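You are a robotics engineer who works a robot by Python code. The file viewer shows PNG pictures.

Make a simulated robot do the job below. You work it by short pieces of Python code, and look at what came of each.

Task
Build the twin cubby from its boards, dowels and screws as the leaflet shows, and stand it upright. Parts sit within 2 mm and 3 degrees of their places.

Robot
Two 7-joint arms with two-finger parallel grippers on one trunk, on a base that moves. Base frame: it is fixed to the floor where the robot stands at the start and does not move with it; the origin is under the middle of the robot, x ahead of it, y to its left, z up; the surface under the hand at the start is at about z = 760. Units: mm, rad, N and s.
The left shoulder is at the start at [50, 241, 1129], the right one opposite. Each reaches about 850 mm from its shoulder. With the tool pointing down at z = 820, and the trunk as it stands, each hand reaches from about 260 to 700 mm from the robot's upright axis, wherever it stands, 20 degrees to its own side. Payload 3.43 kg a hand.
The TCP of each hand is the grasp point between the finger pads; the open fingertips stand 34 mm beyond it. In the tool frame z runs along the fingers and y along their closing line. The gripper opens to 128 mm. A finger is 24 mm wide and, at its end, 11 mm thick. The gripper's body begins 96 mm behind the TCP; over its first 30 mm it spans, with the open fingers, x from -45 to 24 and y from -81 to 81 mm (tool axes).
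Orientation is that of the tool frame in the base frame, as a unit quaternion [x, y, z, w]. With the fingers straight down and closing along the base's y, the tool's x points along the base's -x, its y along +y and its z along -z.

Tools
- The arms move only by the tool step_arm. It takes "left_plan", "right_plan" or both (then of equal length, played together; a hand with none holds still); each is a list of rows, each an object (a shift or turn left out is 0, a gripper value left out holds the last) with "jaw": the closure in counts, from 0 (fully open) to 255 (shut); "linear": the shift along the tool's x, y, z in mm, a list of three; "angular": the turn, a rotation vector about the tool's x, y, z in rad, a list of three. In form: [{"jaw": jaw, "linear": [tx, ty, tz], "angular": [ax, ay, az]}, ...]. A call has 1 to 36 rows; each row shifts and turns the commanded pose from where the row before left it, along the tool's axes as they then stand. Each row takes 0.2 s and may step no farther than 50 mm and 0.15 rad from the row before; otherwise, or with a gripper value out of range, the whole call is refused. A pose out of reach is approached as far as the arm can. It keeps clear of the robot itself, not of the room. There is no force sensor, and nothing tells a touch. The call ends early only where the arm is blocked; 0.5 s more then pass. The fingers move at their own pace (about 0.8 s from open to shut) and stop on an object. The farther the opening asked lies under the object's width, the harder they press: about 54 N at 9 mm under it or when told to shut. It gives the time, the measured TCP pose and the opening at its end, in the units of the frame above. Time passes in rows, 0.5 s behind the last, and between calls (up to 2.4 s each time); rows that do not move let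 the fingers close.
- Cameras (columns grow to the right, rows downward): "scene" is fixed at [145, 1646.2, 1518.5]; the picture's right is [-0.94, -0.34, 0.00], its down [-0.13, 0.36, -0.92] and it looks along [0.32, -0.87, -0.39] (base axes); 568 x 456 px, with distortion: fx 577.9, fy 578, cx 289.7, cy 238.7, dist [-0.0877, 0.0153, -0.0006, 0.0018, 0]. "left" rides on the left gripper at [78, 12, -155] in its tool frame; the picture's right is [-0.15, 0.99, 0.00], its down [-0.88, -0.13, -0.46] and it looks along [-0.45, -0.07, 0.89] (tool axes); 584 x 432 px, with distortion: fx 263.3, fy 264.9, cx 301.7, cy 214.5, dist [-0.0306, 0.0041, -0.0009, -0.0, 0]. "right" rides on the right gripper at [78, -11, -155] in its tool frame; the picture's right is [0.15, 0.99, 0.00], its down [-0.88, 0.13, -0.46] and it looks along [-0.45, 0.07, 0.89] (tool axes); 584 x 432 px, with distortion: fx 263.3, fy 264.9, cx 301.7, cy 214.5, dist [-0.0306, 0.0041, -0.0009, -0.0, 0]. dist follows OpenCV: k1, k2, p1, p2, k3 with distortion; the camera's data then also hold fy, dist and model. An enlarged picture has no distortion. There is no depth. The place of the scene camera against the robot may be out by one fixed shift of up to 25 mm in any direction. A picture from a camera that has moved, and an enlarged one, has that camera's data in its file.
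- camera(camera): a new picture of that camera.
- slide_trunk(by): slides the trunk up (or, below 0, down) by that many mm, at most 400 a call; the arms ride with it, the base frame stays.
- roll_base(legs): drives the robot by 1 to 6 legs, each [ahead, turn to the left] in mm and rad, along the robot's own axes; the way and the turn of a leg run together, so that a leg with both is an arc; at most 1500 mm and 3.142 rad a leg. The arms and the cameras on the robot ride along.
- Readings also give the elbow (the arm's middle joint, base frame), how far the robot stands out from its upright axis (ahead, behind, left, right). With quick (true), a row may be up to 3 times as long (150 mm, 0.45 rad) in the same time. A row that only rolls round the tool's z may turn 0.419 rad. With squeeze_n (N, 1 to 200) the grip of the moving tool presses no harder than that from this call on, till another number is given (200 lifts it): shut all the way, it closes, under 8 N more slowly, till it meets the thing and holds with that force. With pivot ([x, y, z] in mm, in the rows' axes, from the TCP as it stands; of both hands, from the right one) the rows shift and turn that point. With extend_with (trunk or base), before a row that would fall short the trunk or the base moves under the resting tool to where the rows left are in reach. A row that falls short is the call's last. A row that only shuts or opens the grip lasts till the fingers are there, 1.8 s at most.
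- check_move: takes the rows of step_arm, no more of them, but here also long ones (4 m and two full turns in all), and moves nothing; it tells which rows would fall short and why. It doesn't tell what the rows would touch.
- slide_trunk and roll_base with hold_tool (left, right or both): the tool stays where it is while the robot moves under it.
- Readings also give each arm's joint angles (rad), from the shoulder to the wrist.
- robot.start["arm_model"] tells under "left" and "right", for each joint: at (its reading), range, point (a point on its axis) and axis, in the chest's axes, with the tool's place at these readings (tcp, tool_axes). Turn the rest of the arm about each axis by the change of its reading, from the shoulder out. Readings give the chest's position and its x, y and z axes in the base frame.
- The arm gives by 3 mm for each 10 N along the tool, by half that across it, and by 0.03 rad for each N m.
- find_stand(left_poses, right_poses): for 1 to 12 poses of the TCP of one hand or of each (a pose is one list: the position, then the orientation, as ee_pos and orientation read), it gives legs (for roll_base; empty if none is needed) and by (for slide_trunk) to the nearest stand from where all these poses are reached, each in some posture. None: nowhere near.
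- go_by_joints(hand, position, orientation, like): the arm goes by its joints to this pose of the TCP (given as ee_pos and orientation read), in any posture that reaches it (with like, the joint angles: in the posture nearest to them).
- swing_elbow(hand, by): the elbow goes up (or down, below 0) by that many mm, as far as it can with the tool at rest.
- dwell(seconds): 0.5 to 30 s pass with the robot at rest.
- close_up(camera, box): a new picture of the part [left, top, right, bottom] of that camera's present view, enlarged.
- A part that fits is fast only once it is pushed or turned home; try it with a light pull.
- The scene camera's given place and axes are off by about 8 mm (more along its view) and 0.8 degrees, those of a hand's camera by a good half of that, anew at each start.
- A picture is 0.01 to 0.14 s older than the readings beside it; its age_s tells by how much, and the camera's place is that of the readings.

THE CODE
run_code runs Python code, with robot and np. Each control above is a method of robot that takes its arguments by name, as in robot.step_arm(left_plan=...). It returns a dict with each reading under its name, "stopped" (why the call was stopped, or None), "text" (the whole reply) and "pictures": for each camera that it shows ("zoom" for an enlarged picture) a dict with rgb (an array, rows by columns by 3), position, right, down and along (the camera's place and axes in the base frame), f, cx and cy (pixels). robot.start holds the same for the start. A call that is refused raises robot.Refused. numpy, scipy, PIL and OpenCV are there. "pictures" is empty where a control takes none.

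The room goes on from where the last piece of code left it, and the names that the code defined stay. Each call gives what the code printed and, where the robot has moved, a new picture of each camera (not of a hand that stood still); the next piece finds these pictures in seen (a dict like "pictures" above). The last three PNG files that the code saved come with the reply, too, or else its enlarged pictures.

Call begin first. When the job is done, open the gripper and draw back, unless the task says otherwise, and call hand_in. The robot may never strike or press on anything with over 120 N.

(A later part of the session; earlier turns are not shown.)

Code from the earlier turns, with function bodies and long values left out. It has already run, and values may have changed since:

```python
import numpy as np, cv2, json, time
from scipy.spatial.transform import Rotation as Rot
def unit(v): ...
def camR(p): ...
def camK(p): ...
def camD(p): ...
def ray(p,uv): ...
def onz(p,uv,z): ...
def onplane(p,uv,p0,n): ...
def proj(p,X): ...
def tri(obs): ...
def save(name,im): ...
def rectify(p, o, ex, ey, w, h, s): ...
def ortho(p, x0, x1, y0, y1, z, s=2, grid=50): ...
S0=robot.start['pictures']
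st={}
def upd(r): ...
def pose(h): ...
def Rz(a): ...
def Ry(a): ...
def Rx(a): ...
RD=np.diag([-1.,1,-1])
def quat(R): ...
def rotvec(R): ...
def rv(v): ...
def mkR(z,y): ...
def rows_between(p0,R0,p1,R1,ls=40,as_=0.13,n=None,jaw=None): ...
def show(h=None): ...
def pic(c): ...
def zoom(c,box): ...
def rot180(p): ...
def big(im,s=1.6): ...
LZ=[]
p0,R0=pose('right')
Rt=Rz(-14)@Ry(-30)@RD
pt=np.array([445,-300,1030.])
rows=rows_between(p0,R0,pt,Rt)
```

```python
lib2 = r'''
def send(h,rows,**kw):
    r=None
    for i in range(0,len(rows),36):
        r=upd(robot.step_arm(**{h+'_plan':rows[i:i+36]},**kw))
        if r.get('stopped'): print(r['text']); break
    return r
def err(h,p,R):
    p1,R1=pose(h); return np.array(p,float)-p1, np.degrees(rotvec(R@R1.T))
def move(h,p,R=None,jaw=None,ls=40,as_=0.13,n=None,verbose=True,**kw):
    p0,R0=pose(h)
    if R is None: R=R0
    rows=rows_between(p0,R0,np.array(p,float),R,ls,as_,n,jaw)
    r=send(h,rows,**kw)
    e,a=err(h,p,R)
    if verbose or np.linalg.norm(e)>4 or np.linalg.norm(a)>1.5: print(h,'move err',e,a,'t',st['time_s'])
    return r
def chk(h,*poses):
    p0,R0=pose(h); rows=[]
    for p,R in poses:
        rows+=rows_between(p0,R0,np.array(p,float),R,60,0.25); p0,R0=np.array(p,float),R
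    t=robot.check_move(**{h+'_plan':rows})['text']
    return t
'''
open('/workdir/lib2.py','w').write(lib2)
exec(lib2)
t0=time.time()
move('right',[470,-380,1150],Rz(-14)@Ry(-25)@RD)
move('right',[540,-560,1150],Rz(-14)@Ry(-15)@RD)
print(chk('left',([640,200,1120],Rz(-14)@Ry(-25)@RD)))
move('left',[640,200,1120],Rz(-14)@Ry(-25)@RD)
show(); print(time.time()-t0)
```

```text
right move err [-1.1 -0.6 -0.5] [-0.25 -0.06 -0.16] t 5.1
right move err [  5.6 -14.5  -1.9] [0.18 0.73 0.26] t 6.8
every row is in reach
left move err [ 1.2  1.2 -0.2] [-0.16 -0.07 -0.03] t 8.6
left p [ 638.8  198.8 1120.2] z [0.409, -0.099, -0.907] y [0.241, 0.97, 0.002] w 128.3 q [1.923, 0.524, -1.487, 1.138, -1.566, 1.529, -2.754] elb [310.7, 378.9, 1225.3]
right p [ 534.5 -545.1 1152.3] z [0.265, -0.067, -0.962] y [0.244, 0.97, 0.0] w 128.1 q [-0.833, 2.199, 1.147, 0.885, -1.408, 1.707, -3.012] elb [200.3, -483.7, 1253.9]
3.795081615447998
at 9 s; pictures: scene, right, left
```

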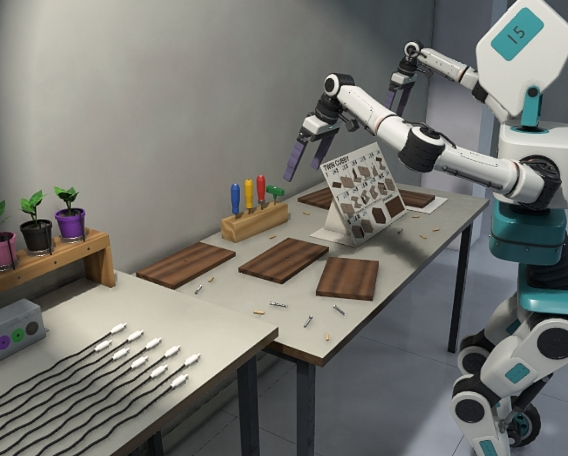

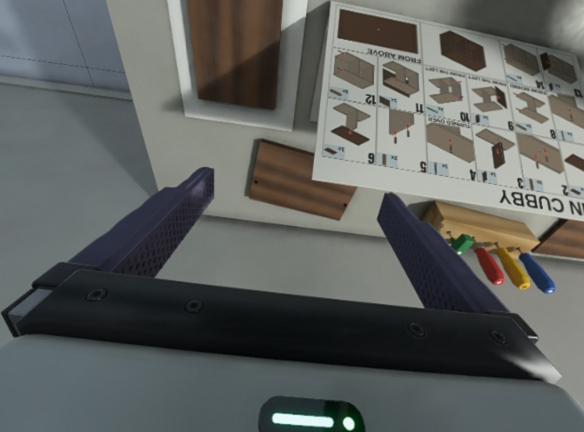

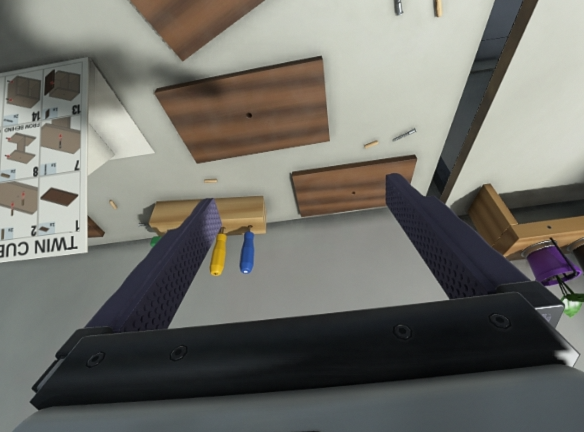

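```python
TH=-14.3
def T2B(p,th=None): return Rz(TH if th is None else th)@np.array(p,float)
def B2T(p,th=None): return Rz(TH if th is None else th).T@np.array(p,float)
def toT(p):
    q=dict(p)
    for k in ('position','right','down','along'): q[k]=B2T(p[k])
    return q
S1=dict(seen)
save('a.png',ortho(toT(S1['left']),300,1100,-300,900,760,0.9))
save('b.png',ortho(toT(S1['right']),300,1100,-900,100,760,1))
save('c.png',ortho(toT(S0['left']),250,900,-400,750,760,0.95))
```

```text
at 9 s; pictures: a.png, b.png, c.png
```

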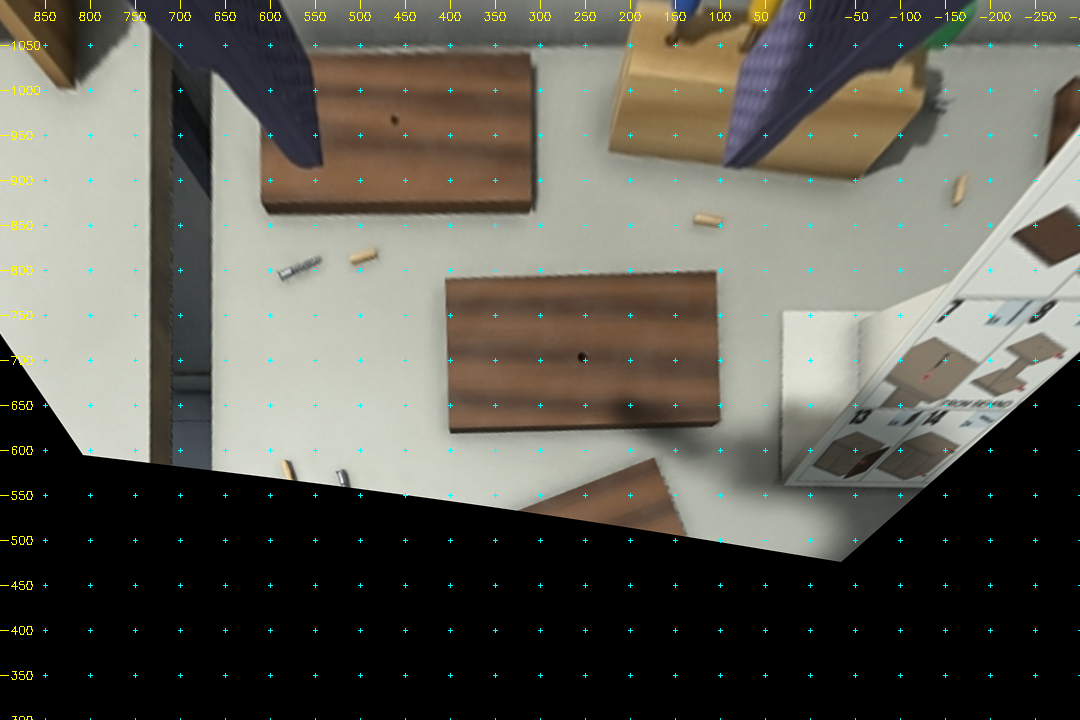

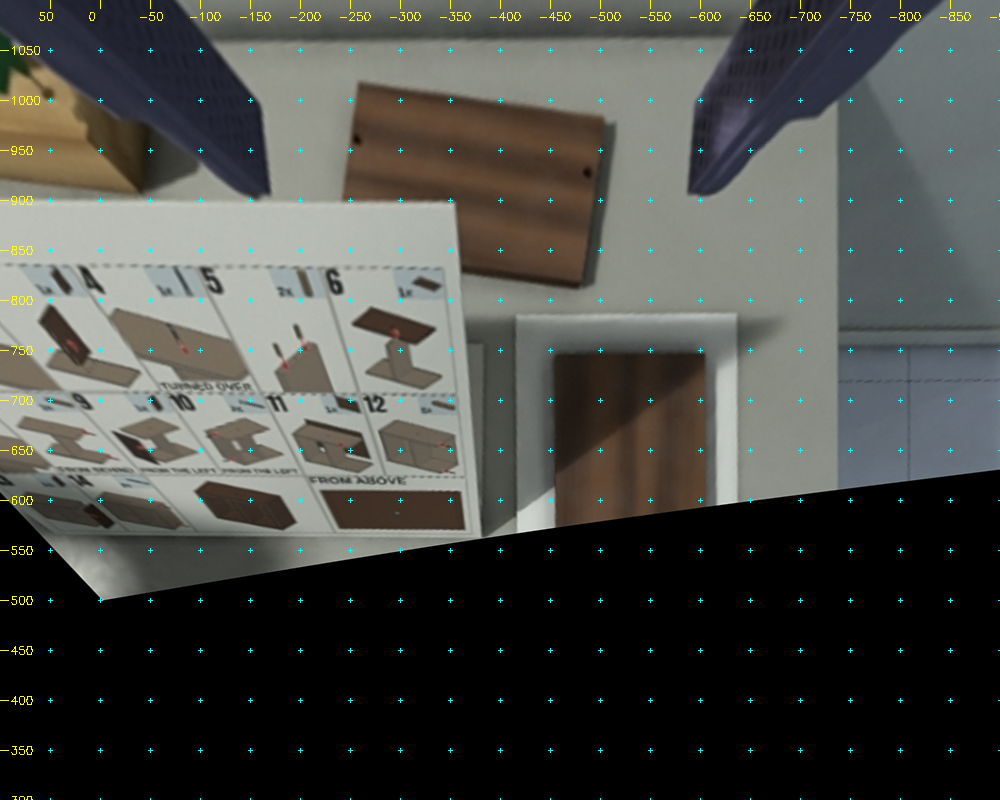

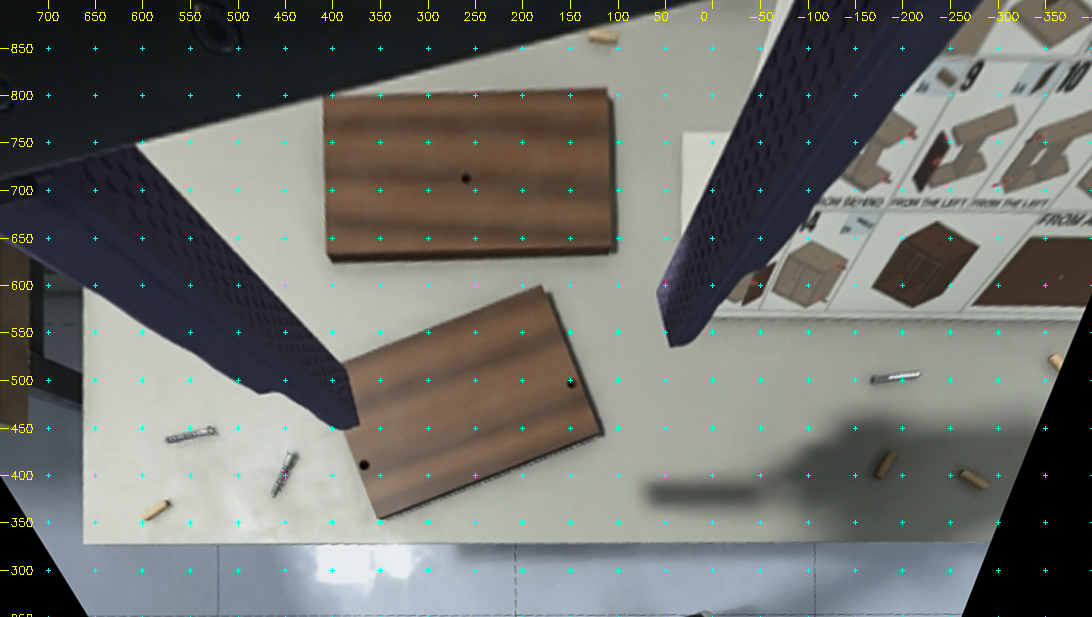

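```python
lib3 = r'''
TH=-14.3
RT=Rz(TH)
def T2B(p): return RT@np.array(p,float)
def B2T(p): return RT.T@np.array(p,float)
def pose(h):
    return RT.T@np.array(st[h+'_ee_pos'],float), RT.T@Rot.from_quat(st[h+'_orientation']).as_matrix()
def base():
    x,y,a=st['robot x, y, heading']; p=B2T([x,y,0]); return np.array([p[0],p[1],np.degrees(a)-TH])
def toT(p):
    q=dict(p)
    for k in ('position','right','down','along'): q[k]=B2T(p[k])
    return q
HE={}
def fix(p,c,r=None):
    q=toT(p); q['cam']=c
    U,_,Vt=np.linalg.svd(camR(q)); Rn=U@Vt
    q['Rn']=Rn; q['pn']=q['position'].copy()
    if c in ('left','right'): q['tool']=pose(c)
    return recal(q)
def recal(q):
    c=q['cam']; Rn=q['Rn']; pn=q['pn']
    if c in HE:
        x=HE[c]; R=Rn@rv(x[3:6]); q['position']=pn+Rn@x[:3]
    else: R=Rn; q['position']=pn
    q['right'],q['down'],q['along']=R[:,0],R[:,1],R[:,2]
    return q
def pic(c):
    r=upd(robot.camera(camera=c)); return fix(r['pictures'][c],c)
def zoom(c,box):
    r=upd(robot.close_up(camera=c,box=[int(round(b)) for b in box])); return fix(r['pictures']['zoom'],c)
def show(h=None):
    for hh in ([h] if h else ['left','right']):
        p,R=pose(hh)
        print(hh,'p',p,'z',R[:,2].round(3).tolist(),'y',R[:,1].round(3).tolist(),'w',st[hh+'_gripper_width'],'q',st[hh+'_joint angles'],'elb',B2T(st[hh+'_elbow']).round(0))
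    if not h: print('base',base(),'chest z',st['chest position'][2],'out',st['stands out'])
def goj(h,p,R,like=None):
    kw={} if like is None else {'like':[float(a) for a in like]}
    r=upd(robot.go_by_joints(hand=h,position=T2B(p).tolist(),orientation=quat(RT@R),**kw))
    e,a=err(h,p,R); print(h,'goj err',e,a,'q',st[h+'_joint angles']); return r
def rot180(p): return p['rgb'][::-1,::-1]
def big(im,s=1.6): return cv2.resize(np.ascontiguousarray(im),None,fx=s,fy=s,interpolation=cv2.INTER_CUBIC)
def down(yaw=0,tilt=0,az=0):
    # fingers down, camera toward azimuth yaw; then lean the fingers by tilt toward azimuth az
    return Rz(az)@Ry(-tilt)@Rz(-az)@Rz(yaw+180)@RD
'''
open('/workdir/lib3.py','w').write(lib3)
exec(lib3)
r=robot.camera(camera='left'); print(r.keys()); print(r['text'])
show()
print(down(0), down(0,90,0))
import os; print(os.cpu_count())
```

```text
dict_keys(['stopped', 'text', 'taken', 'pictures'])
taken
left p [ 569.9   350.42 1120.2 ] z [0.421, 0.005, -0.907] y [-0.006, 1.0, 0.002] w 128.3 q [1.923, 0.524, -1.487, 1.138, -1.566, 1.529, -2.754] elb [ 207.  444. 1225.]
right p [ 652.58 -396.19 1152.3 ] z [0.273, 0.001, -0.962] y [-0.003, 1.0, 0.0] w 128.1 q [-0.833, 2.199, 1.147, 0.885, -1.408, 1.707, -3.012] elb [ 314. -419. 1254.]
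base [-4.32 -0.07 14.3 ] chest z 1128.2 out [682.0, 280.0, 443.0, 627.0]
[[ 1. -0.  0.]
 [-0. -1.  0.]
 [ 0.  0. -1.]] [[ 0. -0.  1.]
 [-0. -1.  0.]
 [ 1. -0. -0.]]
2
at 9 s; pictures: none, as the robot has not moved
```

```python
a=toT(S1['right']); b=toT(S1['left']); s=toT(S1['scene'])
print('leaflet top right',tri([(a,[312,180]),(s,[383,141])]))
print('leaflet top left',tri([(b,[88,252]),(s,[319,165])]))
print('bottom left',onz(b,[90,57],760),'bottom right',onz(a,[330,2],760))
r=upd(robot.roll_base(legs=[[0,np.radians(TH)]])); print(r['text']); show()
```

```text
leaflet top right (array([ 695.39, -385.89, 1018.63]), array([18.91, 18.91]))
leaflet top left (array([748.6 , -16.09, 992.24]), array([9.49, 9.49]))
bottom left [562.31  33.44 760.  ] bottom right [ 564.93 -381.35  760.  ]
time_s: 10.0
left_ee_pos: [670.1, 36.6, 1120.9]
left_orientation: [0.237, 0.947, -0.052, 0.21]
left_gripper_width: 128.3
left_joint angles: [1.923, 0.524, -1.487, 1.138, -1.566, 1.529, -2.752]
left_elbow: [393.1, 289.4, 1225.0]
right_ee_pos: [384.4, -659.0, 1151.0]
right_orientation: [0.241, 0.961, -0.034, 0.134]
right_gripper_width: 128.1
right_joint angles: [-0.831, 2.199, 1.147, 0.887, -1.407, 1.705, -3.011]
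right_elbow: [77.9, -518.8, 1253.3]
trunk travel left (down, up): [-299.0, 102.0]
robot x, y, heading: [-0.7, -1.3, -0.244]
stands out: [683.0, 280.0, 444.0, 626.0]
chest position: [0.4, -0.1, 1128.2]
chest axes: [[0.9696, -0.2446, -0.0002], [0.2446, 0.9696, -0.0006], [0.0003, 0.0005, 1.0]]
left p [ 640.3   200.98 1120.9 ] z [0.411, -0.1, -0.906] y [0.238, 0.971, 0.001] w 128.3 q [1.923, 0.524, -1.487, 1.138, -1.566, 1.529, -2.752] elb [ 309.  378. 1225.]
right p [ 535.26 -543.63 1151.  ] z [0.266, -0.066, -0.962] y [0.24, 0.971, -0.001] w 128.1 q [-0.831, 2.199, 1.147, 0.887, -1.407, 1.705, -3.011] elb [ 204. -483. 1253.]
base [-0.36 -1.43  0.32] chest z 1128.2 out [683.0, 280.0, 444.0, 626.0]
at 10 s; pictures: scene, right, left
```

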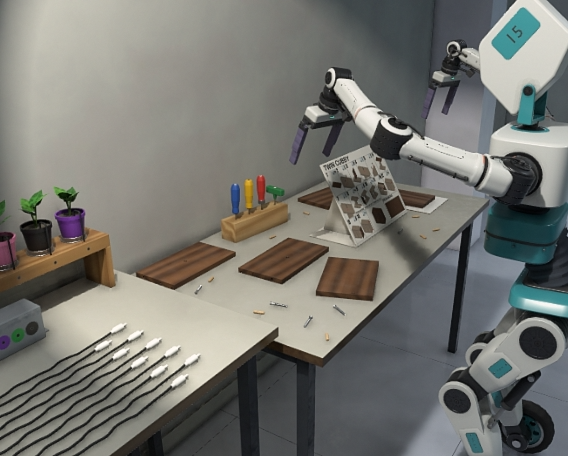

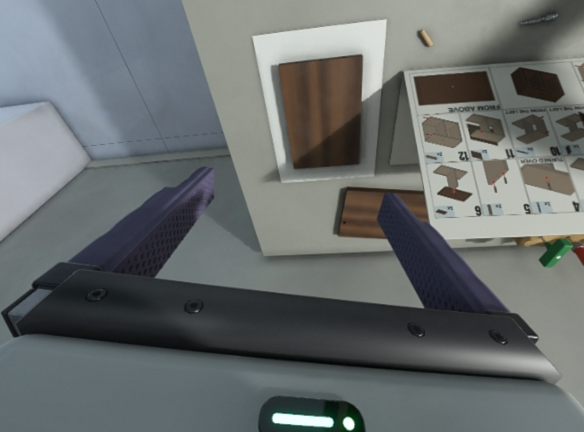

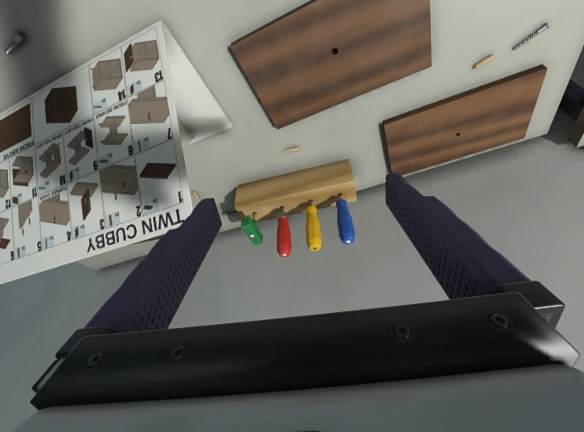

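```python
S2={c:fix(seen[c],c) for c in seen}
print('TR',tri([(toT(S1['right']),[312,180]),(S2['right'],[430,240])]))
print('TL',tri([(toT(S1['left']),[88,252]),(S2['left'],[193,231])]))
print('BL',tri([(toT(S1['left']),[90,57]),(S2['left'],[161,20])]))
print('BR',tri([(toT(S1['right']),[330,2]),(S2['right'],[404,70])]))
lib4 = r'''
AM=robot.start['arm_model']
def _rod(a,t):
    K=np.array([[0,-a[2],a[1]],[a[2],0,-a[0]],[-a[1],a[0],0]]); return np.eye(3)+np.sin(t)*K+(1-np.cos(t))*K@K
_AM={h:dict(at=np.array(AM[h]['at']),rg=np.array(AM[h]['range']),pt=np.array(AM[h]['point']),ax=np.array([unit(a) for a in AM[h]['axis']]),tcp=np.array(AM[h]['tcp']),R=np.array(AM[h]['tool_axes']).T) for h in ('left','right')}
def chest():
    return B2T(st['chest position']), Rz(base()[2])
def fk(h,q,ch=None):
    m=_AM[h]; pc,Rc=chest() if ch is None else ch
    R=Rc.copy(); t=np.array(pc,float); P=[];A=[]
    for i in range(7):
        P.append(R@m['pt'][i]+t); A.append(R@m['ax'][i])
        Ri=_rod(m['ax'][i],q[i]-m['at'][i]); t=t+R@(m['pt'][i]-Ri@m['pt'][i]); R=R@Ri
    return R@m['tcp']+t, R@m['R'], np.array(P), np.array(A)
def ik(h,p,R,q0=None,ch=None,it=80,margin=0.03,center=0.0):
    m=_AM[h]; q=np.array(st[h+'_joint angles'] if q0 is None else q0,float)
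    lo=m['rg'][:,0]+margin; hi=m['rg'][:,1]-margin; q=np.clip(q,lo,hi)
    for k in range(it):
        pp,RR,P,A=fk(h,q,ch)
        e=np.r_[(np.array(p)-pp)/300,rotvec(R@RR.T)]
        if np.linalg.norm(e)<3e-4 and (center==0 or k>it//2): break
        J=np.r_[np.cross(A,pp-P).T/300,A.T]
        free=np.ones(7,bool)
        for _ in range(3):
            Jf=J*free; Ji=Jf.T@np.linalg.inv(Jf@Jf.T+1e-3*np.eye(6)); dq=Ji@e
            if center and k<it//2:
                x=(q-(lo+hi)/2)/((hi-lo)/2); dq+=(np.eye(7)-Ji@Jf)@(-center*x**3*free)
            bad=((q<=lo+1e-9)&(dq<0))|((q>=hi-1e-9)&(dq>0))
            if not (bad&free).any(): break
            free&=~bad
        n=np.abs(dq).max()
        if n>0.3: dq*=0.3/n
        q=np.clip(q+dq,lo,hi)
    pp,RR,P,A=fk(h,q,ch)
    return q,np.linalg.norm(np.array(p)-pp)+300*np.linalg.norm(rotvec(R@RR.T)),P
def jmarg(h,q):
    rg=_AM[h]['rg']; return np.minimum(q-rg[:,0],rg[:,1]-q)
'''
open('/workdir/lib4.py','w').write(lib4)
exec(lib4)
for h in ('left','right'):
    p,R,P,A=fk(h,st[h+'_joint angles']); print(err(h,p,R)); print(P)
    pt,Rt=pose(h); print('mount',Rt.T@(S2[h]['pn']-pt), (Rt.T@S2[h]['Rn']).round(4).tolist())
```

```text
TR (array([ 719.36, -380.82, 1017.53]), array([0.71, 0.71]))
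TL (array([ 751.35,   -7.43, 1001.96]), array([0.83, 0.83]))
BL (array([559.88,  36.38, 765.36]), array([1.24, 1.24]))
BR (array([ 564.09, -379.9 ,  753.91]), array([1.64, 1.64]))
(array([-0.4 ,  2.18,  0.25]), array([-0.01, -0.04,  0.27]))
[[  49.42  177.08 1128.2 ]
 [  49.07  241.48 1128.2 ]
 [ 124.39  288.38 1155.98]
 [ 309.03  380.7  1225.77]
 [ 391.28  342.47 1262.97]
 [ 542.81  226.3  1335.01]
 [ 565.41  220.91 1285.15]]
mount [  78.24   10.3  -156.5 ] [[-0.1449, -0.8804, -0.4516], [0.9894, -0.1294, -0.0653], [-0.0009, -0.4563, 0.8898]]
(array([2.25, 1.33, 0.78]), array([-0.  , -0.17,  0.07]))
[[  51.4  -176.42 1128.2 ]
 [  51.76 -240.82 1128.2 ]
 [  92.59 -315.9  1165.05]
 [ 204.09 -480.16 1254.86]
 [ 288.1  -508.25 1297.03]
 [ 474.14 -526.78 1378.59]
 [ 488.9  -530.39 1325.73]]
mount [  78.29  -12.55 -154.32] [[0.1455, -0.8802, -0.4517], [0.9894, 0.1292, 0.0669], [-0.0005, -0.4566, 0.8897]]
at 10 s; pictures: none, as the robot has not moved
```

```python
lib5 = r'''
def hand_pts(w=128):
    P=[]
    for s in (-1,1):
        for z in (34,15,-10,-40,-70,-96):
            for x in (-12,12):
                P+= [[x,s*w/2,z],[x,s*(w/2+11+(34-z)*0.08),z]]
    for x in (-45,-10,24):
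        for y in (-81,-40,0,40,81):
            for z in (-96,-126,-150): P.append([x,y,z])
    for x in (60,105):
        for y in (-35,0,35):
            for z in (-135,-185): P.append([x,y,z])
    for z in (-170,-200,-236,-280):
        for a in np.arange(0,360,45): P.append([48*np.cos(np.radians(a)),48*np.sin(np.radians(a)),z])
    return np.array(P,float)
def boxd(P,c,R,half):
    d=np.abs((P-np.array(c,float))@R)-np.array(half,float)
    return np.linalg.norm(np.maximum(d,0),axis=1)+np.minimum(d.max(1),0)
OBS={'table':([689,-37,745],np.eye(3),[361,700,15]),
     'leaflet':([643,-173,888],Ry(31.5),[3,210,153]),
     'leafback':([720,-173,830],np.eye(3),[40,150,75]),
     'wall':([1160,0,1200],np.eye(3),[100,2000,1200]),
     'rack':([950,85,860],np.eye(3),[45,140,105]),
     'table2':([750,1310,770],np.eye(3),[330,600,30])}
def clear(h,p,R,q=None,w=None,ch=None,skip=()):
    P=hand_pts(st[h+'_gripper_width'] if w is None else w)@R.T+np.array(p,float)
    out={k:boxd(P,*o).min() for k,o in OBS.items() if k not in skip}
    if q is not None:
        J=fk(h,q,ch)[2]
        A=np.r_[np.linspace(J[1],J[3],6),np.linspace(J[3],J[5],8)]
        for k,o in OBS.items():
            if k not in skip: out['arm-'+k]=boxd(A,*o).min()-55
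    k=min(out,key=out.get); return out[k],k
def sim(h,poses,q0=None,start=None,ch=None,w=None,skip=(),pr=True):
    p0,R0=pose(h) if start is None else start
    q=np.array(st[h+'_joint angles'] if q0 is None else q0,float); res=[]
    for i,(p,R) in enumerate(poses):
        p=np.array(p,float); wv=rotvec(R0.T@R); n=max(1,int(np.ceil(max(np.linalg.norm(p-p0)/40,np.linalg.norm(wv)/0.15))))
        emax=0; cmin=(1e9,'')
        for k in range(1,n+1):
            pp=p0+(p-p0)*k/n; RR=R0@rv(wv*k/n)
            q,e,P=ik(h,pp,RR,q,ch,it=30,center=0.03); emax=max(emax,e)
            cmin=min(cmin,clear(h,pp,RR,q,w,ch,skip))
        res.append((emax,cmin,q.copy()))
        if pr: print(i,p.round(0),'ikerr %.1f clear %.0f %s'%(emax,cmin[0],cmin[1]),'q',q.round(2),'elb',P[3].round(0))
        p0,R0=p,R
    return res
def lookpose(h,target,R,dist,off=(0,0)):
    # the target lies straight ahead (tool z) of the camera at dist
    c=np.array([78+off[0],(12 if h=='left' else -11)+off[1],-155+dist])
    return np.array(target,float)-R@c, R
'''
open('/workdir/lib5.py','w').write(lib5)
exec(lib5)
LC=np.array([641,-173,889.])
PR=[([470,-430,1130],down(180,20,0))]
for yaw,tilt,az,d in [(180,35,0,330),(180,35,30,330),(135,35,10,320),(90,35,0,320),(60,45,25,320),(20,50,30,320),(0,45,0,340),(0,20,0,330),(-30,45,40,330),(-50,35,20,330),(-90,30,0,330),(-45,35,-15,330),(0,60,45,360),(0,30,20,400)]:
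    PR.append(lookpose('right',LC,down(yaw,tilt,az),d,(-30,0)))
_=sim('right',PR)
```

```text
0 [ 470. -430. 1130.] ikerr 0.0 clear 203 leaflet q [-0.38  2.    0.78  1.63 -1.26  1.55 -2.78] elb [ 119. -517. 1253.]
1 [ 580. -162. 1060.] ikerr 0.0 clear 105 leaflet q [-0.9   2.54  1.09  1.76 -1.61  1.13 -1.99] elb [ 266. -402. 1286.]
2 [ 595. -216. 1059.] ikerr 0.0 clear 77 leaflet q [-0.86  2.33  0.96  1.64 -1.21  0.89 -2.44] elb [ 230. -454. 1267.]
3 [ 583. -217. 1045.] ikerr 0.0 clear 78 leaflet q [-0.68  2.48  0.71  1.79 -1.38  0.79 -1.39] elb [ 222. -421. 1315.]
4 [ 555. -221. 1030.] ikerr 0.0 clear 77 leaflet q [-0.65  2.48  0.7   1.93 -1.55  0.86 -0.42] elb [ 217. -421. 1320.]
5 [ 530. -265.  982.] ikerr 0.0 clear 81 leaflet q [-0.59  2.06  0.47  2.09 -1.73  0.5  -0.02] elb [ 153. -510. 1245.]
6 [ 505. -254.  957.] ikerr 0.0 clear 82 leaflet q [-0.62  1.92  0.42  2.19 -1.97  0.42  0.81] elb [ 134. -529. 1209.]
7 [ 476. -184.  986.] ikerr 0.0 clear 109 leaflet q [-0.76  2.4   0.79  2.38 -2.16  1.06  1.79] elb [ 228. -438. 1291.]
8 [ 536. -184. 1037.] ikerr 0.0 clear 132 leaflet q [-0.82  2.54  0.97  1.72 -1.28  1.18  0.96] elb [ 253. -403. 1300.]
9 [ 505. -233.  994.] ikerr 0.0 clear 127 leaflet q [-0.58  2.02  0.51  2.09 -1.32  0.51  1.25] elb [ 146. -516. 1238.]
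10 [ 512. -176. 1017.] ikerr 0.0 clear 124 leaflet q [-0.55  2.48  0.59  2.08 -1.46  0.63  2.1 ] elb [ 197. -422. 1334.]
11 [ 544. -125. 1035.] ikerr 4.9 clear 93 leaflet q [-1.12  2.54  1.37  1.83 -1.69  1.35  2.82] elb [ 294. -400. 1240.]
12 [ 511. -123. 1005.] ikerr 28.2 clear 94 leaflet q [-1.12  2.54  1.32  2.04 -1.85  1.44  2.23] elb [ 294. -400. 1239.]
13 [ 482. -295.  955.] ikerr 0.0 clear 99 leaflet q [-0.37  1.43  0.27  2.04 -1.17  0.59  0.13] elb [  58. -549. 1087.]
14 [ 484. -224. 1077.] ikerr 0.0 clear 116 leaflet q [-0.35  2.35  0.58  2.03 -1.13  0.88  0.86] elb [ 146. -454. 1334.]
at 10 s; pictures: none, as the robot has not moved
```

```python
CAL={'left':[],'right':[]}
def record(h):
    f=pic(h); z=zoom(h,[160,0,440,207])
    CAL[h].append(dict(full=f,zoom=z,st=dict(st)))
    pt,Rt=pose(h); print('   mount',Rt.T@(f['pn']-pt),np.degrees(rotvec((Rt.T@f['Rn'])@(S2[h]['tool'][1].T@S2[h]['Rn']).T)),'age',f['age_s'],'q',st[h+'_joint angles'])
t0=time.time()
for i,(p,R) in enumerate(PR):
    if i in (11,12): continue
    move('right',p,R)
    upd(robot.dwell(seconds=0.5))
    if i>0: record('right')
print(time.time()-t0)
save('a.png',np.vstack([np.hstack([cv2.resize(c['zoom']['rgb'],(292,216)) for c in CAL['right'][k:k+4]]) for k in (0,4,8)]))
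```

```text
right move err [-0.13 -0.2  -0.3 ] [0.16 0.35 0.44] t 11.1
right move err [1.85 1.48 1.38] [-0.   -0.17 -0.09] t 13.8
   mount [  77.35  -12.1  -155.98] [-0.08  0.14 -0.21] age 0.025 q [-0.955, 2.513, 1.168, 1.763, -1.644, 1.176, -1.993]
right move err [-0.68 -0.51 -1.65] [ 0.14  0.17 -0.25] t 15.4
   mount [  76.97  -11.64 -154.42] [ 0.11  0.03 -0.04] age 0.03 q [-0.963, 2.297, 1.112, 1.628, -1.3, 0.969, -2.417]
right move err [ 0.51 -1.14  0.82] [ 0.06 -0.11  0.02] t 17.4
   mount [  76.59  -12.31 -155.13] [ 0.05  0.01 -0.02] age 0.021 q [-0.798, 2.396, 0.892, 1.784, -1.492, 0.916, -1.372]
right move err [-1.06  0.01  0.07] [-0.26 -0.18  0.1 ] t 19.7
   mount [  75.73  -13.3  -154.48] [ 0.07  0.12 -0.05] age 0.029 q [-0.757, 2.402, 0.85, 1.916, -1.618, 0.972, -0.433]
right move err [ 0.9   1.4  -0.47] [0.03 0.52 0.24] t 21.8
   mount [  77.83  -10.77 -154.79] [ 0.05  0.04 -0.12] age 0.052 q [-0.805, 1.939, 0.754, 2.094, -1.794, 0.654, -0.047]
right move err [ 0.46  0.09 -0.21] [-0.57 -0.28 -0.29] t 23.9
   mount [  77.95   -9.38 -155.64] [-0.08 -0.01  0.02] age 0.026 q [-0.902, 1.812, 0.752, 2.176, -1.92, 0.525, 0.679]
right move err [-1.11 -0.73 -0.93] [ 0.22 -0.28  0.58] t 25.6
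   mount [  78.05  -11.54 -155.4 ] [ 0.03 -0.12 -0.03] age 0.032 q [-0.853, 2.36, 0.906, 2.361, -2.147, 1.138, 1.731]
right move err [ 0.11 -0.49 -0.57] [-0.08 -0.15  0.15] t 27.3
   mount [  77.09  -10.73 -154.28] [-0.06  0.04 -0.1 ] age 0.038 q [-0.853, 2.52, 1.025, 1.717, -1.309, 1.216, 0.972]
right move err [ 0.26  1.12 -0.37] [ 0.31  0.27 -0.16] t 29.6
   mount [  77.02   -8.87 -154.97] [ 0.18  0.08 -0.08] age 0.046 q [-0.848, 1.897, 0.86, 2.082, -1.454, 0.672, 1.299]
right move err [ 0.38 -1.42  1.21] [-0.23  0.07  0.29] t 31.3
   mount [  78.87  -11.34 -156.71] [-0.04  0.09  0.06] age 0.052 q [-0.764, 2.309, 0.888, 2.075, -1.604, 0.862, 2.108]
right move err [-0.34  1.19 -2.03] [-0.16 -0.46  0.15] t 33.7
   mount [  77.26  -10.99 -154.15] [ 0.12  0.12 -0.16] age 0.044 q [-0.778, 1.531, 0.625, 2.04, -1.047, 0.511, 0.063]
right move err [ 2.84 -1.02  0.84] [ 0.47  0.15 -0.26] t 35.7
   mount [  77.71   -9.53 -153.86] [ 0.09  0.19 -0.12] age 0.034 q [-0.565, 2.199, 0.885, 2.03, -1.306, 1.077, 0.949]
29.393561601638794
at 36 s; pictures: scene, right, a.png
```

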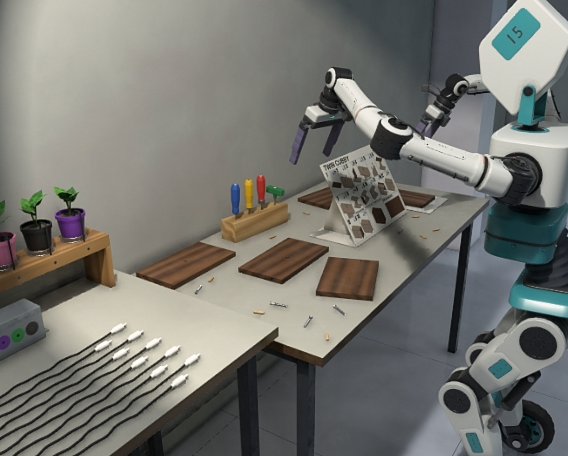

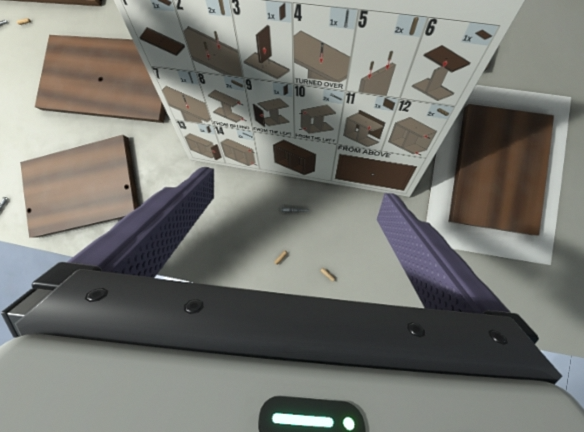

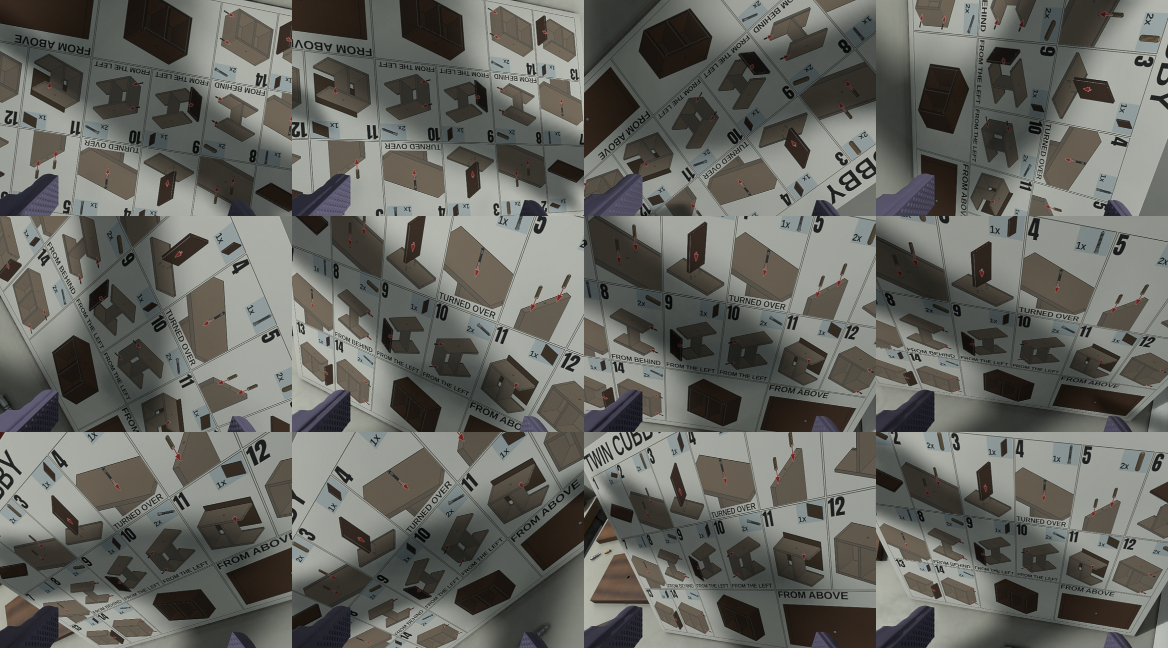

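```python
_=sim('right',[([430,-480,1080],down(0,15,0))])
move('right',[430,-480,1080],down(0,15,0))
PL=[([520,120,1130],down(170,20,0))]
for yaw,tilt,az,d in [(170,35,-45,340),(200,40,-60,330),(235,35,-35,330),(270,40,-40,330),(300,45,-40,320),(340,50,-45,320),(360,45,-35,340),(360,25,-50,340),(390,45,-50,330),(410,35,-40,330),(370,60,-55,360),(345,30,-50,400)]:
    PL.append(lookpose('left',LC+[0,60,0],down(yaw,tilt,az),d,(-30,0)))
_=sim('left',PL)
```

```text
0 [ 430. -480. 1080.] ikerr 0.0 clear 196 leaflet q [-0.06  1.95  0.31  1.68 -1.22  1.5   0.22] elb [  79. -527. 1245.]
right move err [-2.44 -1.28  0.3 ] [-0.16  0.15 -0.07] t 38.0
0 [ 520.  120. 1130.] ikerr 0.0 clear 143 leaflet q [ 2.07  0.49 -1.54  1.54 -1.44  1.67 -2.26] elb [ 297.  370. 1265.]
1 [ 605.  -52. 1067.] ikerr 0.0 clear 62 leaflet q [ 1.81  0.22 -1.51  1.25 -1.54  1.16 -2.24] elb [ 347.  290. 1204.]
2 [ 632.   -6. 1036.] ikerr 0.0 clear 42 leaflet q [ 1.66  0.35 -1.42  1.19 -1.41  1.09 -1.97] elb [ 345.  331. 1157.]
3 [ 594.  -22. 1039.] ikerr 0.0 clear 58 leaflet q [ 1.81  0.31 -1.57  1.45 -1.68  1.15 -0.99] elb [ 342.  319. 1199.]
4 [ 571.    4. 1009.] ikerr 0.0 clear 54 leaflet q [ 1.69  0.5  -1.53  1.7  -1.82  1.05 -0.28] elb [ 328.  373. 1163.]
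5 [547.   2. 977.] ikerr 0.0 clear 53 leaflet q [ 1.54  0.57 -1.49  1.87 -2.07  1.01  0.38] elb [ 320.  392. 1123.]
6 [523.  -8. 958.] ikerr 0.0 clear 56 leaflet q [ 1.32  0.61 -1.34  1.98 -2.23  0.99  1.1 ] elb [ 306.  404. 1066.]
7 [497. -34. 987.] ikerr 0.0 clear 80 leaflet q [ 1.43  0.43 -1.34  2.01 -2.25  1.31  1.57] elb [ 336.  355. 1093.]
8 [ 545.  -44. 1040.] ikerr 0.0 clear 112 leaflet q [ 1.71  0.22 -1.37  1.38 -1.6   1.41  1.17] elb [ 352.  293. 1176.]
9 [518. -36. 998.] ikerr 0.0 clear 114 leaflet q [ 1.55  0.51 -1.42  1.88 -1.95  1.02  1.97] elb [ 328.  378. 1125.]
10 [ 526.  -79. 1025.] ikerr 0.0 clear 117 leaflet q [ 1.69  0.24 -1.42  1.62 -1.85  1.27  2.3 ] elb [ 353.  296. 1166.]
11 [499.  23. 965.] ikerr 0.0 clear 95 leaflet q [ 1.25  0.85 -1.35  2.1  -2.13  0.65  1.55] elb [ 256.  463. 1063.]
12 [ 523.    0. 1078.] ikerr 0.0 clear 103 leaflet q [ 1.81  0.43 -1.4   1.61 -1.51  1.33  0.95] elb [ 329.  355. 1201.]
at 38 s; pictures: scene, right
```

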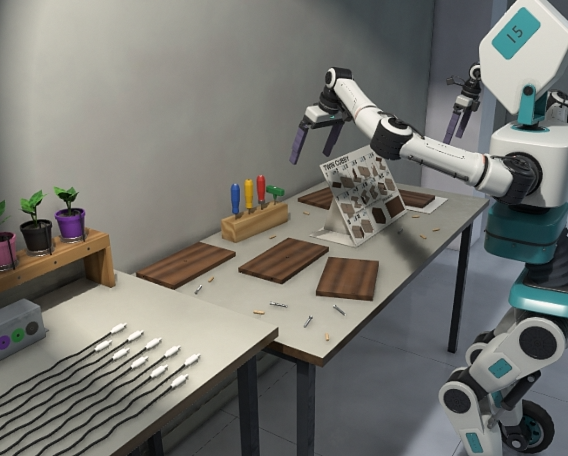

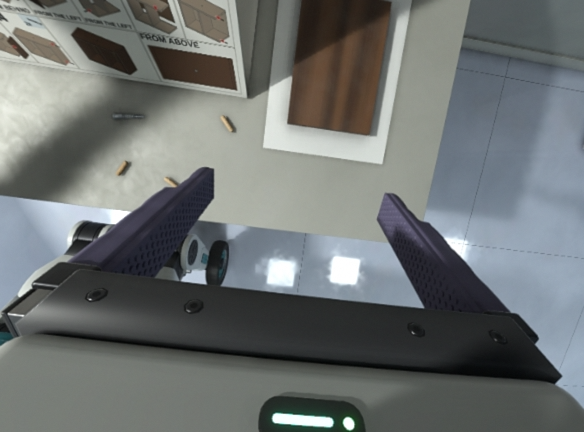

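```python
for i,(p,R) in enumerate(PL):
    p=np.array(p,float)-R[:,2]*(20 if i>0 else 0)
    move('left',p,R)
    upd(robot.dwell(seconds=0.5))
    if i>0: record('left')
save('a.png',np.vstack([np.hstack([cv2.resize(c['zoom']['rgb'],(292,216)) for c in CAL['left'][k:k+4]]) for k in (0,4,8)]))
import pickle; pickle.dump(CAL,open('/workdir/cal.pkl','wb'))
```

```text
left move err [-0.52  0.12  0.1 ] [-0.05  0.05 -0.05] t 39.4
left move err [-0.58 -0.79 -0.47] [-0.2  -0.13 -0.35] t 41.4
   mount [  78.39   10.51 -156.51] [ 0.07 -0.09  0.02] age 0.026 q [1.787, 0.244, -1.417, 1.292, -1.602, 1.243, -2.222]
left move err [1.29 1.37 0.43] [ 0.08 -0.02  0.23] t 43.4
   mount [  76.76   11.07 -154.69] [0.06 0.02 0.1 ] age 0.049 q [1.63, 0.384, -1.328, 1.234, -1.464, 1.152, -1.958]
left move err [-0.73 -2.02 -1.18] [0.18 0.34 0.05] t 45.3
   mount [  78.5    11.83 -155.76] [0.06 0.15 0.16] age 0.022 q [1.766, 0.344, -1.463, 1.492, -1.731, 1.234, -0.986]
left move err [ 0.1   0.54 -0.34] [ 0.1  -0.19 -0.14] t 47.2
   mount [  78.54   12.55 -155.93] [ 0.14 -0.05  0.08] age 0.029 q [1.665, 0.527, -1.45, 1.74, -1.826, 1.124, -0.286]
left move err [0.75 1.75 0.32] [ 0.04  0.23 -0.46] t 49.1
   mount [  77.41   11.93 -155.28] [0.03 0.09 0.06] age 0.035 q [1.518, 0.6, -1.419, 1.934, -2.066, 1.077, 0.382]
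left move err [-0.31 -1.03 -0.19] [ 0.15 -0.15  0.07] t 51.2
   mount [  77.01   11.45 -154.65] [0.   0.12 0.21] age 0.043 q [1.304, 0.653, -1.293, 2.039, -2.197, 1.026, 1.08]
left move err [-0.82 -0.11  0.69] [0.12 0.18 0.01] t 52.7
   mount [  77.69   12.32 -156.63] [0.05 0.1  0.11] age 0.048 q [1.398, 0.449, -1.262, 2.068, -2.243, 1.381, 1.557]
left move err [ 0.89  1.1  -0.13] [-0.35  0.14 -0.02] t 54.3
   mount [  76.97   11.34 -155.37] [ 0.11 -0.11  0.17] age 0.037 q [1.611, 0.197, -1.157, 1.4, -1.747, 1.58, 1.169]
left move err [-0.1  -0.27 -0.46] [-0.12 -0.01 -0.13] t 56.3
   mount [  77.6    11.23 -156.51] [0.04 0.04 0.23] age 0.027 q [1.302, 0.476, -1.089, 1.923, -2.039, 1.278, 1.864]
left move err [0.22 0.13 0.05] [-0.16 -0.02 -0.1 ] t 57.8
   mount [  76.26   11.53 -154.28] [-0.    0.07  0.08] age 0.032 q [1.47, 0.187, -1.112, 1.665, -2.035, 1.543, 2.225]
left move err [-0.42 -1.61  0.81] [0.27 0.31 0.28] t 59.9
   mount [  76.92   12.74 -154.31] [0.2  0.04 0.  ] age 0.039 q [1.056, 0.874, -1.108, 2.143, -2.07, 0.759, 1.421]
left move err [-0.24  0.81 -0.6 ] [-0.09 -0.22 -0.25] t 62.0
   mount [  77.32   11.6  -154.88] [-0.1   0.03  0.1 ] age 0.046 q [1.703, 0.41, -1.19, 1.607, -1.606, 1.506, 0.962]
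at 62 s; pictures: scene, left, a.png
```

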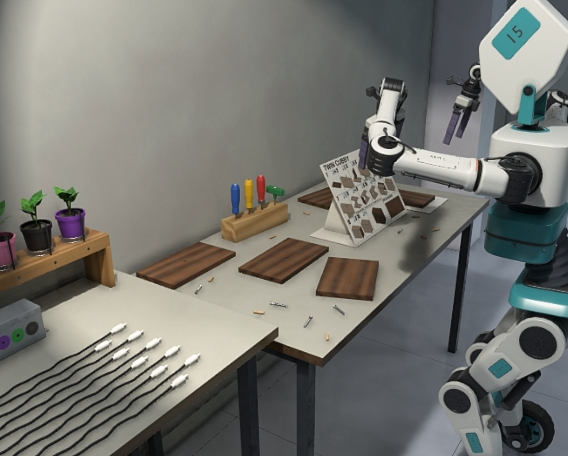

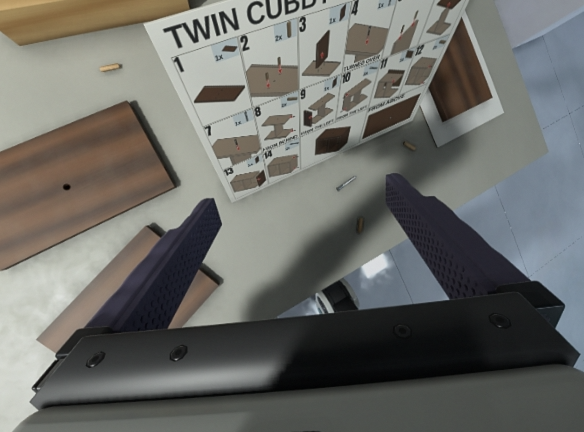

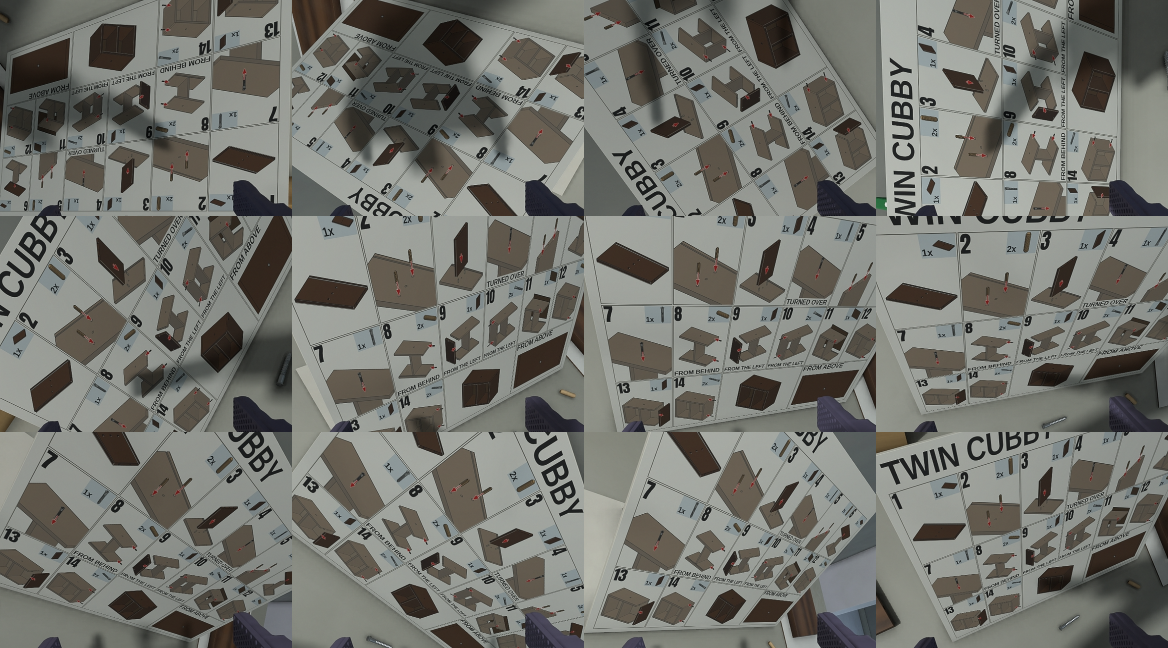

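```python
from scipy.optimize import least_squares
from scipy.sparse import lil_matrix
views=[(h,c['zoom'],c) for h in ('left','right') for c in CAL[h]]
LO=np.array([719.4,35,1017.5]); LX=np.array([0,-1.,0]); LY=unit([562-719.4,0,760-1017.5])
def gray(im): return cv2.cvtColor(np.ascontiguousarray(im),cv2.COLOR_RGB2GRAY)
def hp(g):
    g=np.log(g.astype(np.float32)+8); return cv2.GaussianBlur(g,(0,0),0.8)-cv2.GaussianBlur(g,(0,0),7)
def rect_all(LO,LX,LY,s=2):
    out=[]
    for h,z,c in views:
        im=rectify(z,LO,LX,LY,415,303,s)
        m=rectify(dict(z,rgb=np.full(z['rgb'].shape[:2],255,np.uint8)),LO,LX,LY,415,303,s)>250
        out.append((hp(gray(im)),m,im))
    return out
def subpix(R):
    j,i=np.unravel_index(R.argmax(),R.shape)
    if j in (0,R.shape[0]-1) or i in (0,R.shape[1]-1): return None
    dx=(R[j,i-1]-R[j,i+1])/(2*(R[j,i-1]-2*R[j,i]+R[j,i+1])); dy=(R[j-1,i]-R[j+1,i])/(2*(R[j-1,i]-2*R[j,i]+R[j+1,i]))
    return i+dx,j+dy,R[j,i]
def match(RA,ref,sr,thr=0.8,hw=16):
    g0,m0,im0=RA[ref]
    mk=cv2.erode(m0.astype(np.uint8),np.ones((2*hw+9,2*hw+9)),borderValue=0)
    pts=cv2.goodFeaturesToTrack(g0,140,0.05,26,mask=mk,blockSize=11).reshape(-1,2).astype(int)
    obs=[];P=[]
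    for (x,y) in pts:
        T=g0[y-hw:y+hw+1,x-hw:x+hw+1]; o=[]
        for vi,(g,m,_) in enumerate(RA):
            x0,y0,x1,y1=x-hw-sr,y-hw-sr,x+hw+sr+1,y+hw+sr+1
            if x0<0 or y0<0 or x1>g.shape[1] or y1>g.shape[0]: continue
            if not m[y0:y1,x0:x1].all(): continue
            r=subpix(cv2.matchTemplate(g[y0:y1,x0:x1],T,cv2.TM_CCOEFF_NORMED))
            if r is None or r[2]<thr: continue
            X=LO+LX*(x-sr+r[0])/2+LY*(y-sr+r[1])/2
            o.append((vi,proj(views[vi][1],X)))
        if len(o)>=5:
            obs+=[(vi,len(P),uv) for vi,uv in o]; P.append([x/2,y/2])
    return np.array(P),obs
def solve(P,obs,perview=False):
    vi=np.array([o[0] for o in obs]); pi=np.array([o[1] for o in obs]); uv=np.array([o[2] for o in obs])
    Rn=np.array([v[1]['Rn'] for v in views]); pn=np.array([v[1]['pn'] for v in views]); hi=np.array([0 if v[0]=='left' else 1 for v in views])
    f=np.array([[v[1]['f'],v[1].get('fy',v[1]['f'])] for v in views]); c=np.array([[v[1]['cx'],v[1]['cy']] for v in views])
    LN=np.cross(LX,LY); nv=len(views); n0=15+(6*nv if perview else 0)
    def fun(x):
        he=x[:12].reshape(2,6); pl=x[12:15]; Q=x[n0:].reshape(-1,2)
        X=LO+Q[:,:1]*LX+Q[:,1:]*LY+(pl[0]+pl[1]*(Q[:,:1]-200)/200+pl[2]*(Q[:,1:]-150)/150)*LN
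        R=Rn@Rot.from_rotvec(he[hi,3:]/300).as_matrix(); o=pn+np.einsum('vij,vj->vi',Rn,he[hi,:3])
        ex=[]
        if perview:
            d=x[15:n0].reshape(nv,6); R=R@Rot.from_rotvec(d[:,3:]/300).as_matrix(); o=o+d[:,:3]; ex=(d*0.3).ravel()
        C=np.einsum('nji,nj->ni',R[vi],X[pi]-o[vi])
        return np.r_[(C[:,:2]/C[:,2:]*f[vi]+c[vi]-uv).ravel(),ex]
    x0=np.r_[np.zeros(n0),P.ravel()]
    r=least_squares(fun,x0,loss='soft_l1',f_scale=0.3,max_nfev=25)
    e=r.fun[:2*len(obs)].reshape(-1,2)
    return r,e,vi,n0
t0=time.time()
RA=rect_all(LO,LX,LY)
P,obs=match(RA,23,26)
print(len(P),len(obs),time.time()-t0)
r,e,vi,n0=solve(P,obs)
print(r.x[:15].reshape(-1,3),np.median(np.linalg.norm(e,axis=1)),time.time()-t0)
for k in range(24): print(k,(vi==k).sum(),np.median(e[vi==k],0),np.median(np.linalg.norm(e[vi==k],axis=1)).round(2))
print({k:v for k,v in views[0][1].items() if k in('f','fy','cx','cy','dist')})
```

```text
104 1756 16.33729124069214
[[-0.35 -4.47 -0.8 ]
 [-1.05  3.27 -3.13]
 [ 2.81  1.39 -2.98]
 [ 2.05  0.57 -1.94]
 [-9.12 -0.34  3.66]] 1.0670625819760269 19.575259685516357
0 52 [-0.26 -1.38] 1.42
1 64 [ 0.15 -0.57] 0.65
2 81 [-1.03  0.73] 1.29
3 74 [0.16 0.23] 0.48
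4 74 [-0.25  1.1 ] 1.14
5 84 [ 0.01 -0.49] 0.5
6 95 [0.23 0.92] 0.97
7 75 [ 0.98 -2.37] 2.56
8 27 [ 0.58 -0.06] 0.66
9 28 [-2.17 -0.58] 2.24
10 19 [-0.34  0.13] 0.47
11 97 [ 0.09 -0.04] 0.19
12 87 [0.05 0.09] 0.34
13 93 [ 0.11 -1.78] 1.83
14 67 [0.43 0.18] 0.51
15 59 [2.98 0.16] 3.0
16 62 [-1.32  0.27] 1.37
17 84 [-0.8   0.03] 0.82
18 85 [1.73 0.35] 1.87
19 84 [ 1.51 -0.48] 1.57
20 90 [-0.6  -0.83] 1.01
21 81 [-0.07 -0.21] 0.47
22 97 [-0.01  0.24] 0.33
23 97 [-1.    0.75] 1.35
{'f': 535.6, 'cx': 295.5, 'cy': 447.8}
at 62 s; pictures: none, as the robot has not moved
```

```python
r,e,vi,n0=solve(P,obs,True)
print(r.x[:15].reshape(-1,3),np.median(np.linalg.norm(e,axis=1)))
he=r.x[:12].reshape(2,6); D=r.x[15:n0].reshape(-1,6)
rowsd=[]
for k,(h,z,c) in enumerate(views):
    x=he[0 if h=='left' else 1]
    Rtrue=z['Rn']@rv(x[3:]/300)@rv(D[k,3:]/300)
    da=np.degrees(Rtrue@D[k,3:]/300)
    pt,Rt=z['tool']; m=Rt.T@(z['pn']-pt)-np.array([77.5,11.4 if h=='left' else -11.4,-155.2])
    print(k,'dpos',D[k,:3],'dang',da,'read-cam',-(Rt@m),'full-zoom',(c['full']['pn']-z['pn']),'res',np.median(np.linalg.norm(e[vi==k],axis=1)).round(2))
```

```text
[[-1.48 -2.83  0.27]
 [-1.42  2.24 -2.74]
 [ 1.72  0.06  0.93]
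 [ 1.63  0.13 -0.17]
 [-3.06  0.37  2.95]] 0.17602805461572502
0 dpos [-1.87  4.04 -3.13] dang [0.84 0.63 0.42] read-cam [ 1.53  0.23 -0.96] full-zoom [0. 0. 0.] res 0.51
1 dpos [-2.2   3.89 -3.17] dang [0.81 0.63 0.31] read-cam [-0.92  0.25  0.1 ] full-zoom [0. 0. 0.] res 0.4
2 dpos [-1.16  1.73 -4.1 ] dang [0.53 0.59 0.19] read-cam [ 1.13  0.43 -0.21] full-zoom [0. 0. 0.] res 0.17
3 dpos [-1.05  1.17 -4.22] dang [0.41 0.59 0.17] read-cam [ 1.47  0.77 -0.43] full-zoom [0. 0. 0.] res 0.17
4 dpos [-1.18  2.01 -2.42] dang [0.44 0.5  0.1 ] read-cam [0.49 0.2  0.13] full-zoom [0. 0. 0.] res 0.17
5 dpos [-0.29  3.27 -1.14] dang [0.39 0.31 0.13] read-cam [0.08 0.29 0.68] full-zoom [0. 0. 0.] res 0.15
6 dpos [-0.13  2.38 -1.63] dang [0.38 0.3  0.16] read-cam [ 0.81  0.22 -1.5 ] full-zoom [0. 0. 0.] res 0.14
7 dpos [ 1.85  1.74 -0.67] dang [ 0.32 -0.14  0.09] read-cam [ 0.55 -0.09  0.01] full-zoom [0. 0. 0.] res 0.44
8 dpos [ 0.48  3.28 -1.35] dang [0.67 0.04 0.28] read-cam [ 0.57 -0.87 -0.83] full-zoom [0. 0. 0.] res 0.36
9 dpos [ 0.16  3.85 -0.94] dang [0.8  0.06 0.28] read-cam [0.31 1.36 0.68] full-zoom [0. 0. 0.] res 0.34
10 dpos [-0.08  2.41 -1.48] dang [0.61 0.12 0.17] read-cam [ 0.18  1.65 -0.4 ] full-zoom [0. 0. 0.] res 3.53
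11 dpos [ 0.78  1.98 -0.49] dang [0.33 0.12 0.12] read-cam [0.12 0.27 0.3 ] full-zoom [0. 0. 0.] res 0.26
12 dpos [-1.91  1.99 -2.39] dang [0.23 0.64 0.3 ] read-cam [ 0.33  0.71 -0.72] full-zoom [0. 0. 0.] res 0.14
13 dpos [-2.53  0.18 -1.71] dang [0.1  0.65 0.27] read-cam [-0.86  0.04  0.44] full-zoom [0. 0. 0.] res 0.18
14 dpos [-1.88  1.83 -1.61] dang [0.31 0.51 0.33] read-cam [-0.08  1.27  0.18] full-zoom [0. 0. 0.] res 0.19
15 dpos [-1.19  2.56 -0.45] dang [0.32 0.26 0.36] read-cam [1.15 1.76 1.68] full-zoom [0. 0. 0.] res 0.11
16 dpos [-2.07  0.51 -1.94] dang [0.23 0.52 0.1 ] read-cam [-0.8  -0.01 -0.16] full-zoom [0. 0. 0.] res 0.22
17 dpos [-1.76  0.05 -2.56] dang [0.03 0.44 0.03] read-cam [-0.81  1.92 -0.33] full-zoom [0. 0. 0.] res 0.22
18 dpos [-1.47  0.89 -2.09] dang [0.07 0.45 0.14] read-cam [-0.25 -0.14 -0.53] full-zoom [0. 0. 0.] res 0.1
19 dpos [ 0.22  1.32 -0.77] dang [0.06 0.09 0.26] read-cam [0.08 0.66 1.01] full-zoom [0. 0. 0.] res 0.14
20 dpos [-0.8  -1.27 -1.9 ] dang [-0.2   0.33  0.07] read-cam [0.98 1.38 1.95] full-zoom [0. 0. 0.] res 0.17
21 dpos [-0.9   0.38 -2.52] dang [-0.12  0.33  0.19] read-cam [ 0.05  1.42 -1.46] full-zoom [0. 0. 0.] res 0.11
22 dpos [-2.64 -3.54 -2.03] dang [-0.11  0.54 -0.06] read-cam [-0.56 -0.39  0.93] full-zoom [0. 0. 0.] res 0.35
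23 dpos [-1.44  0.21  1.07] dang [0.12 0.29 0.17] read-cam [-0.91  1.62  1.37] full-zoom [0. 0. 0.] res 0.13
at 62 s; pictures: none, as the robot has not moved
```

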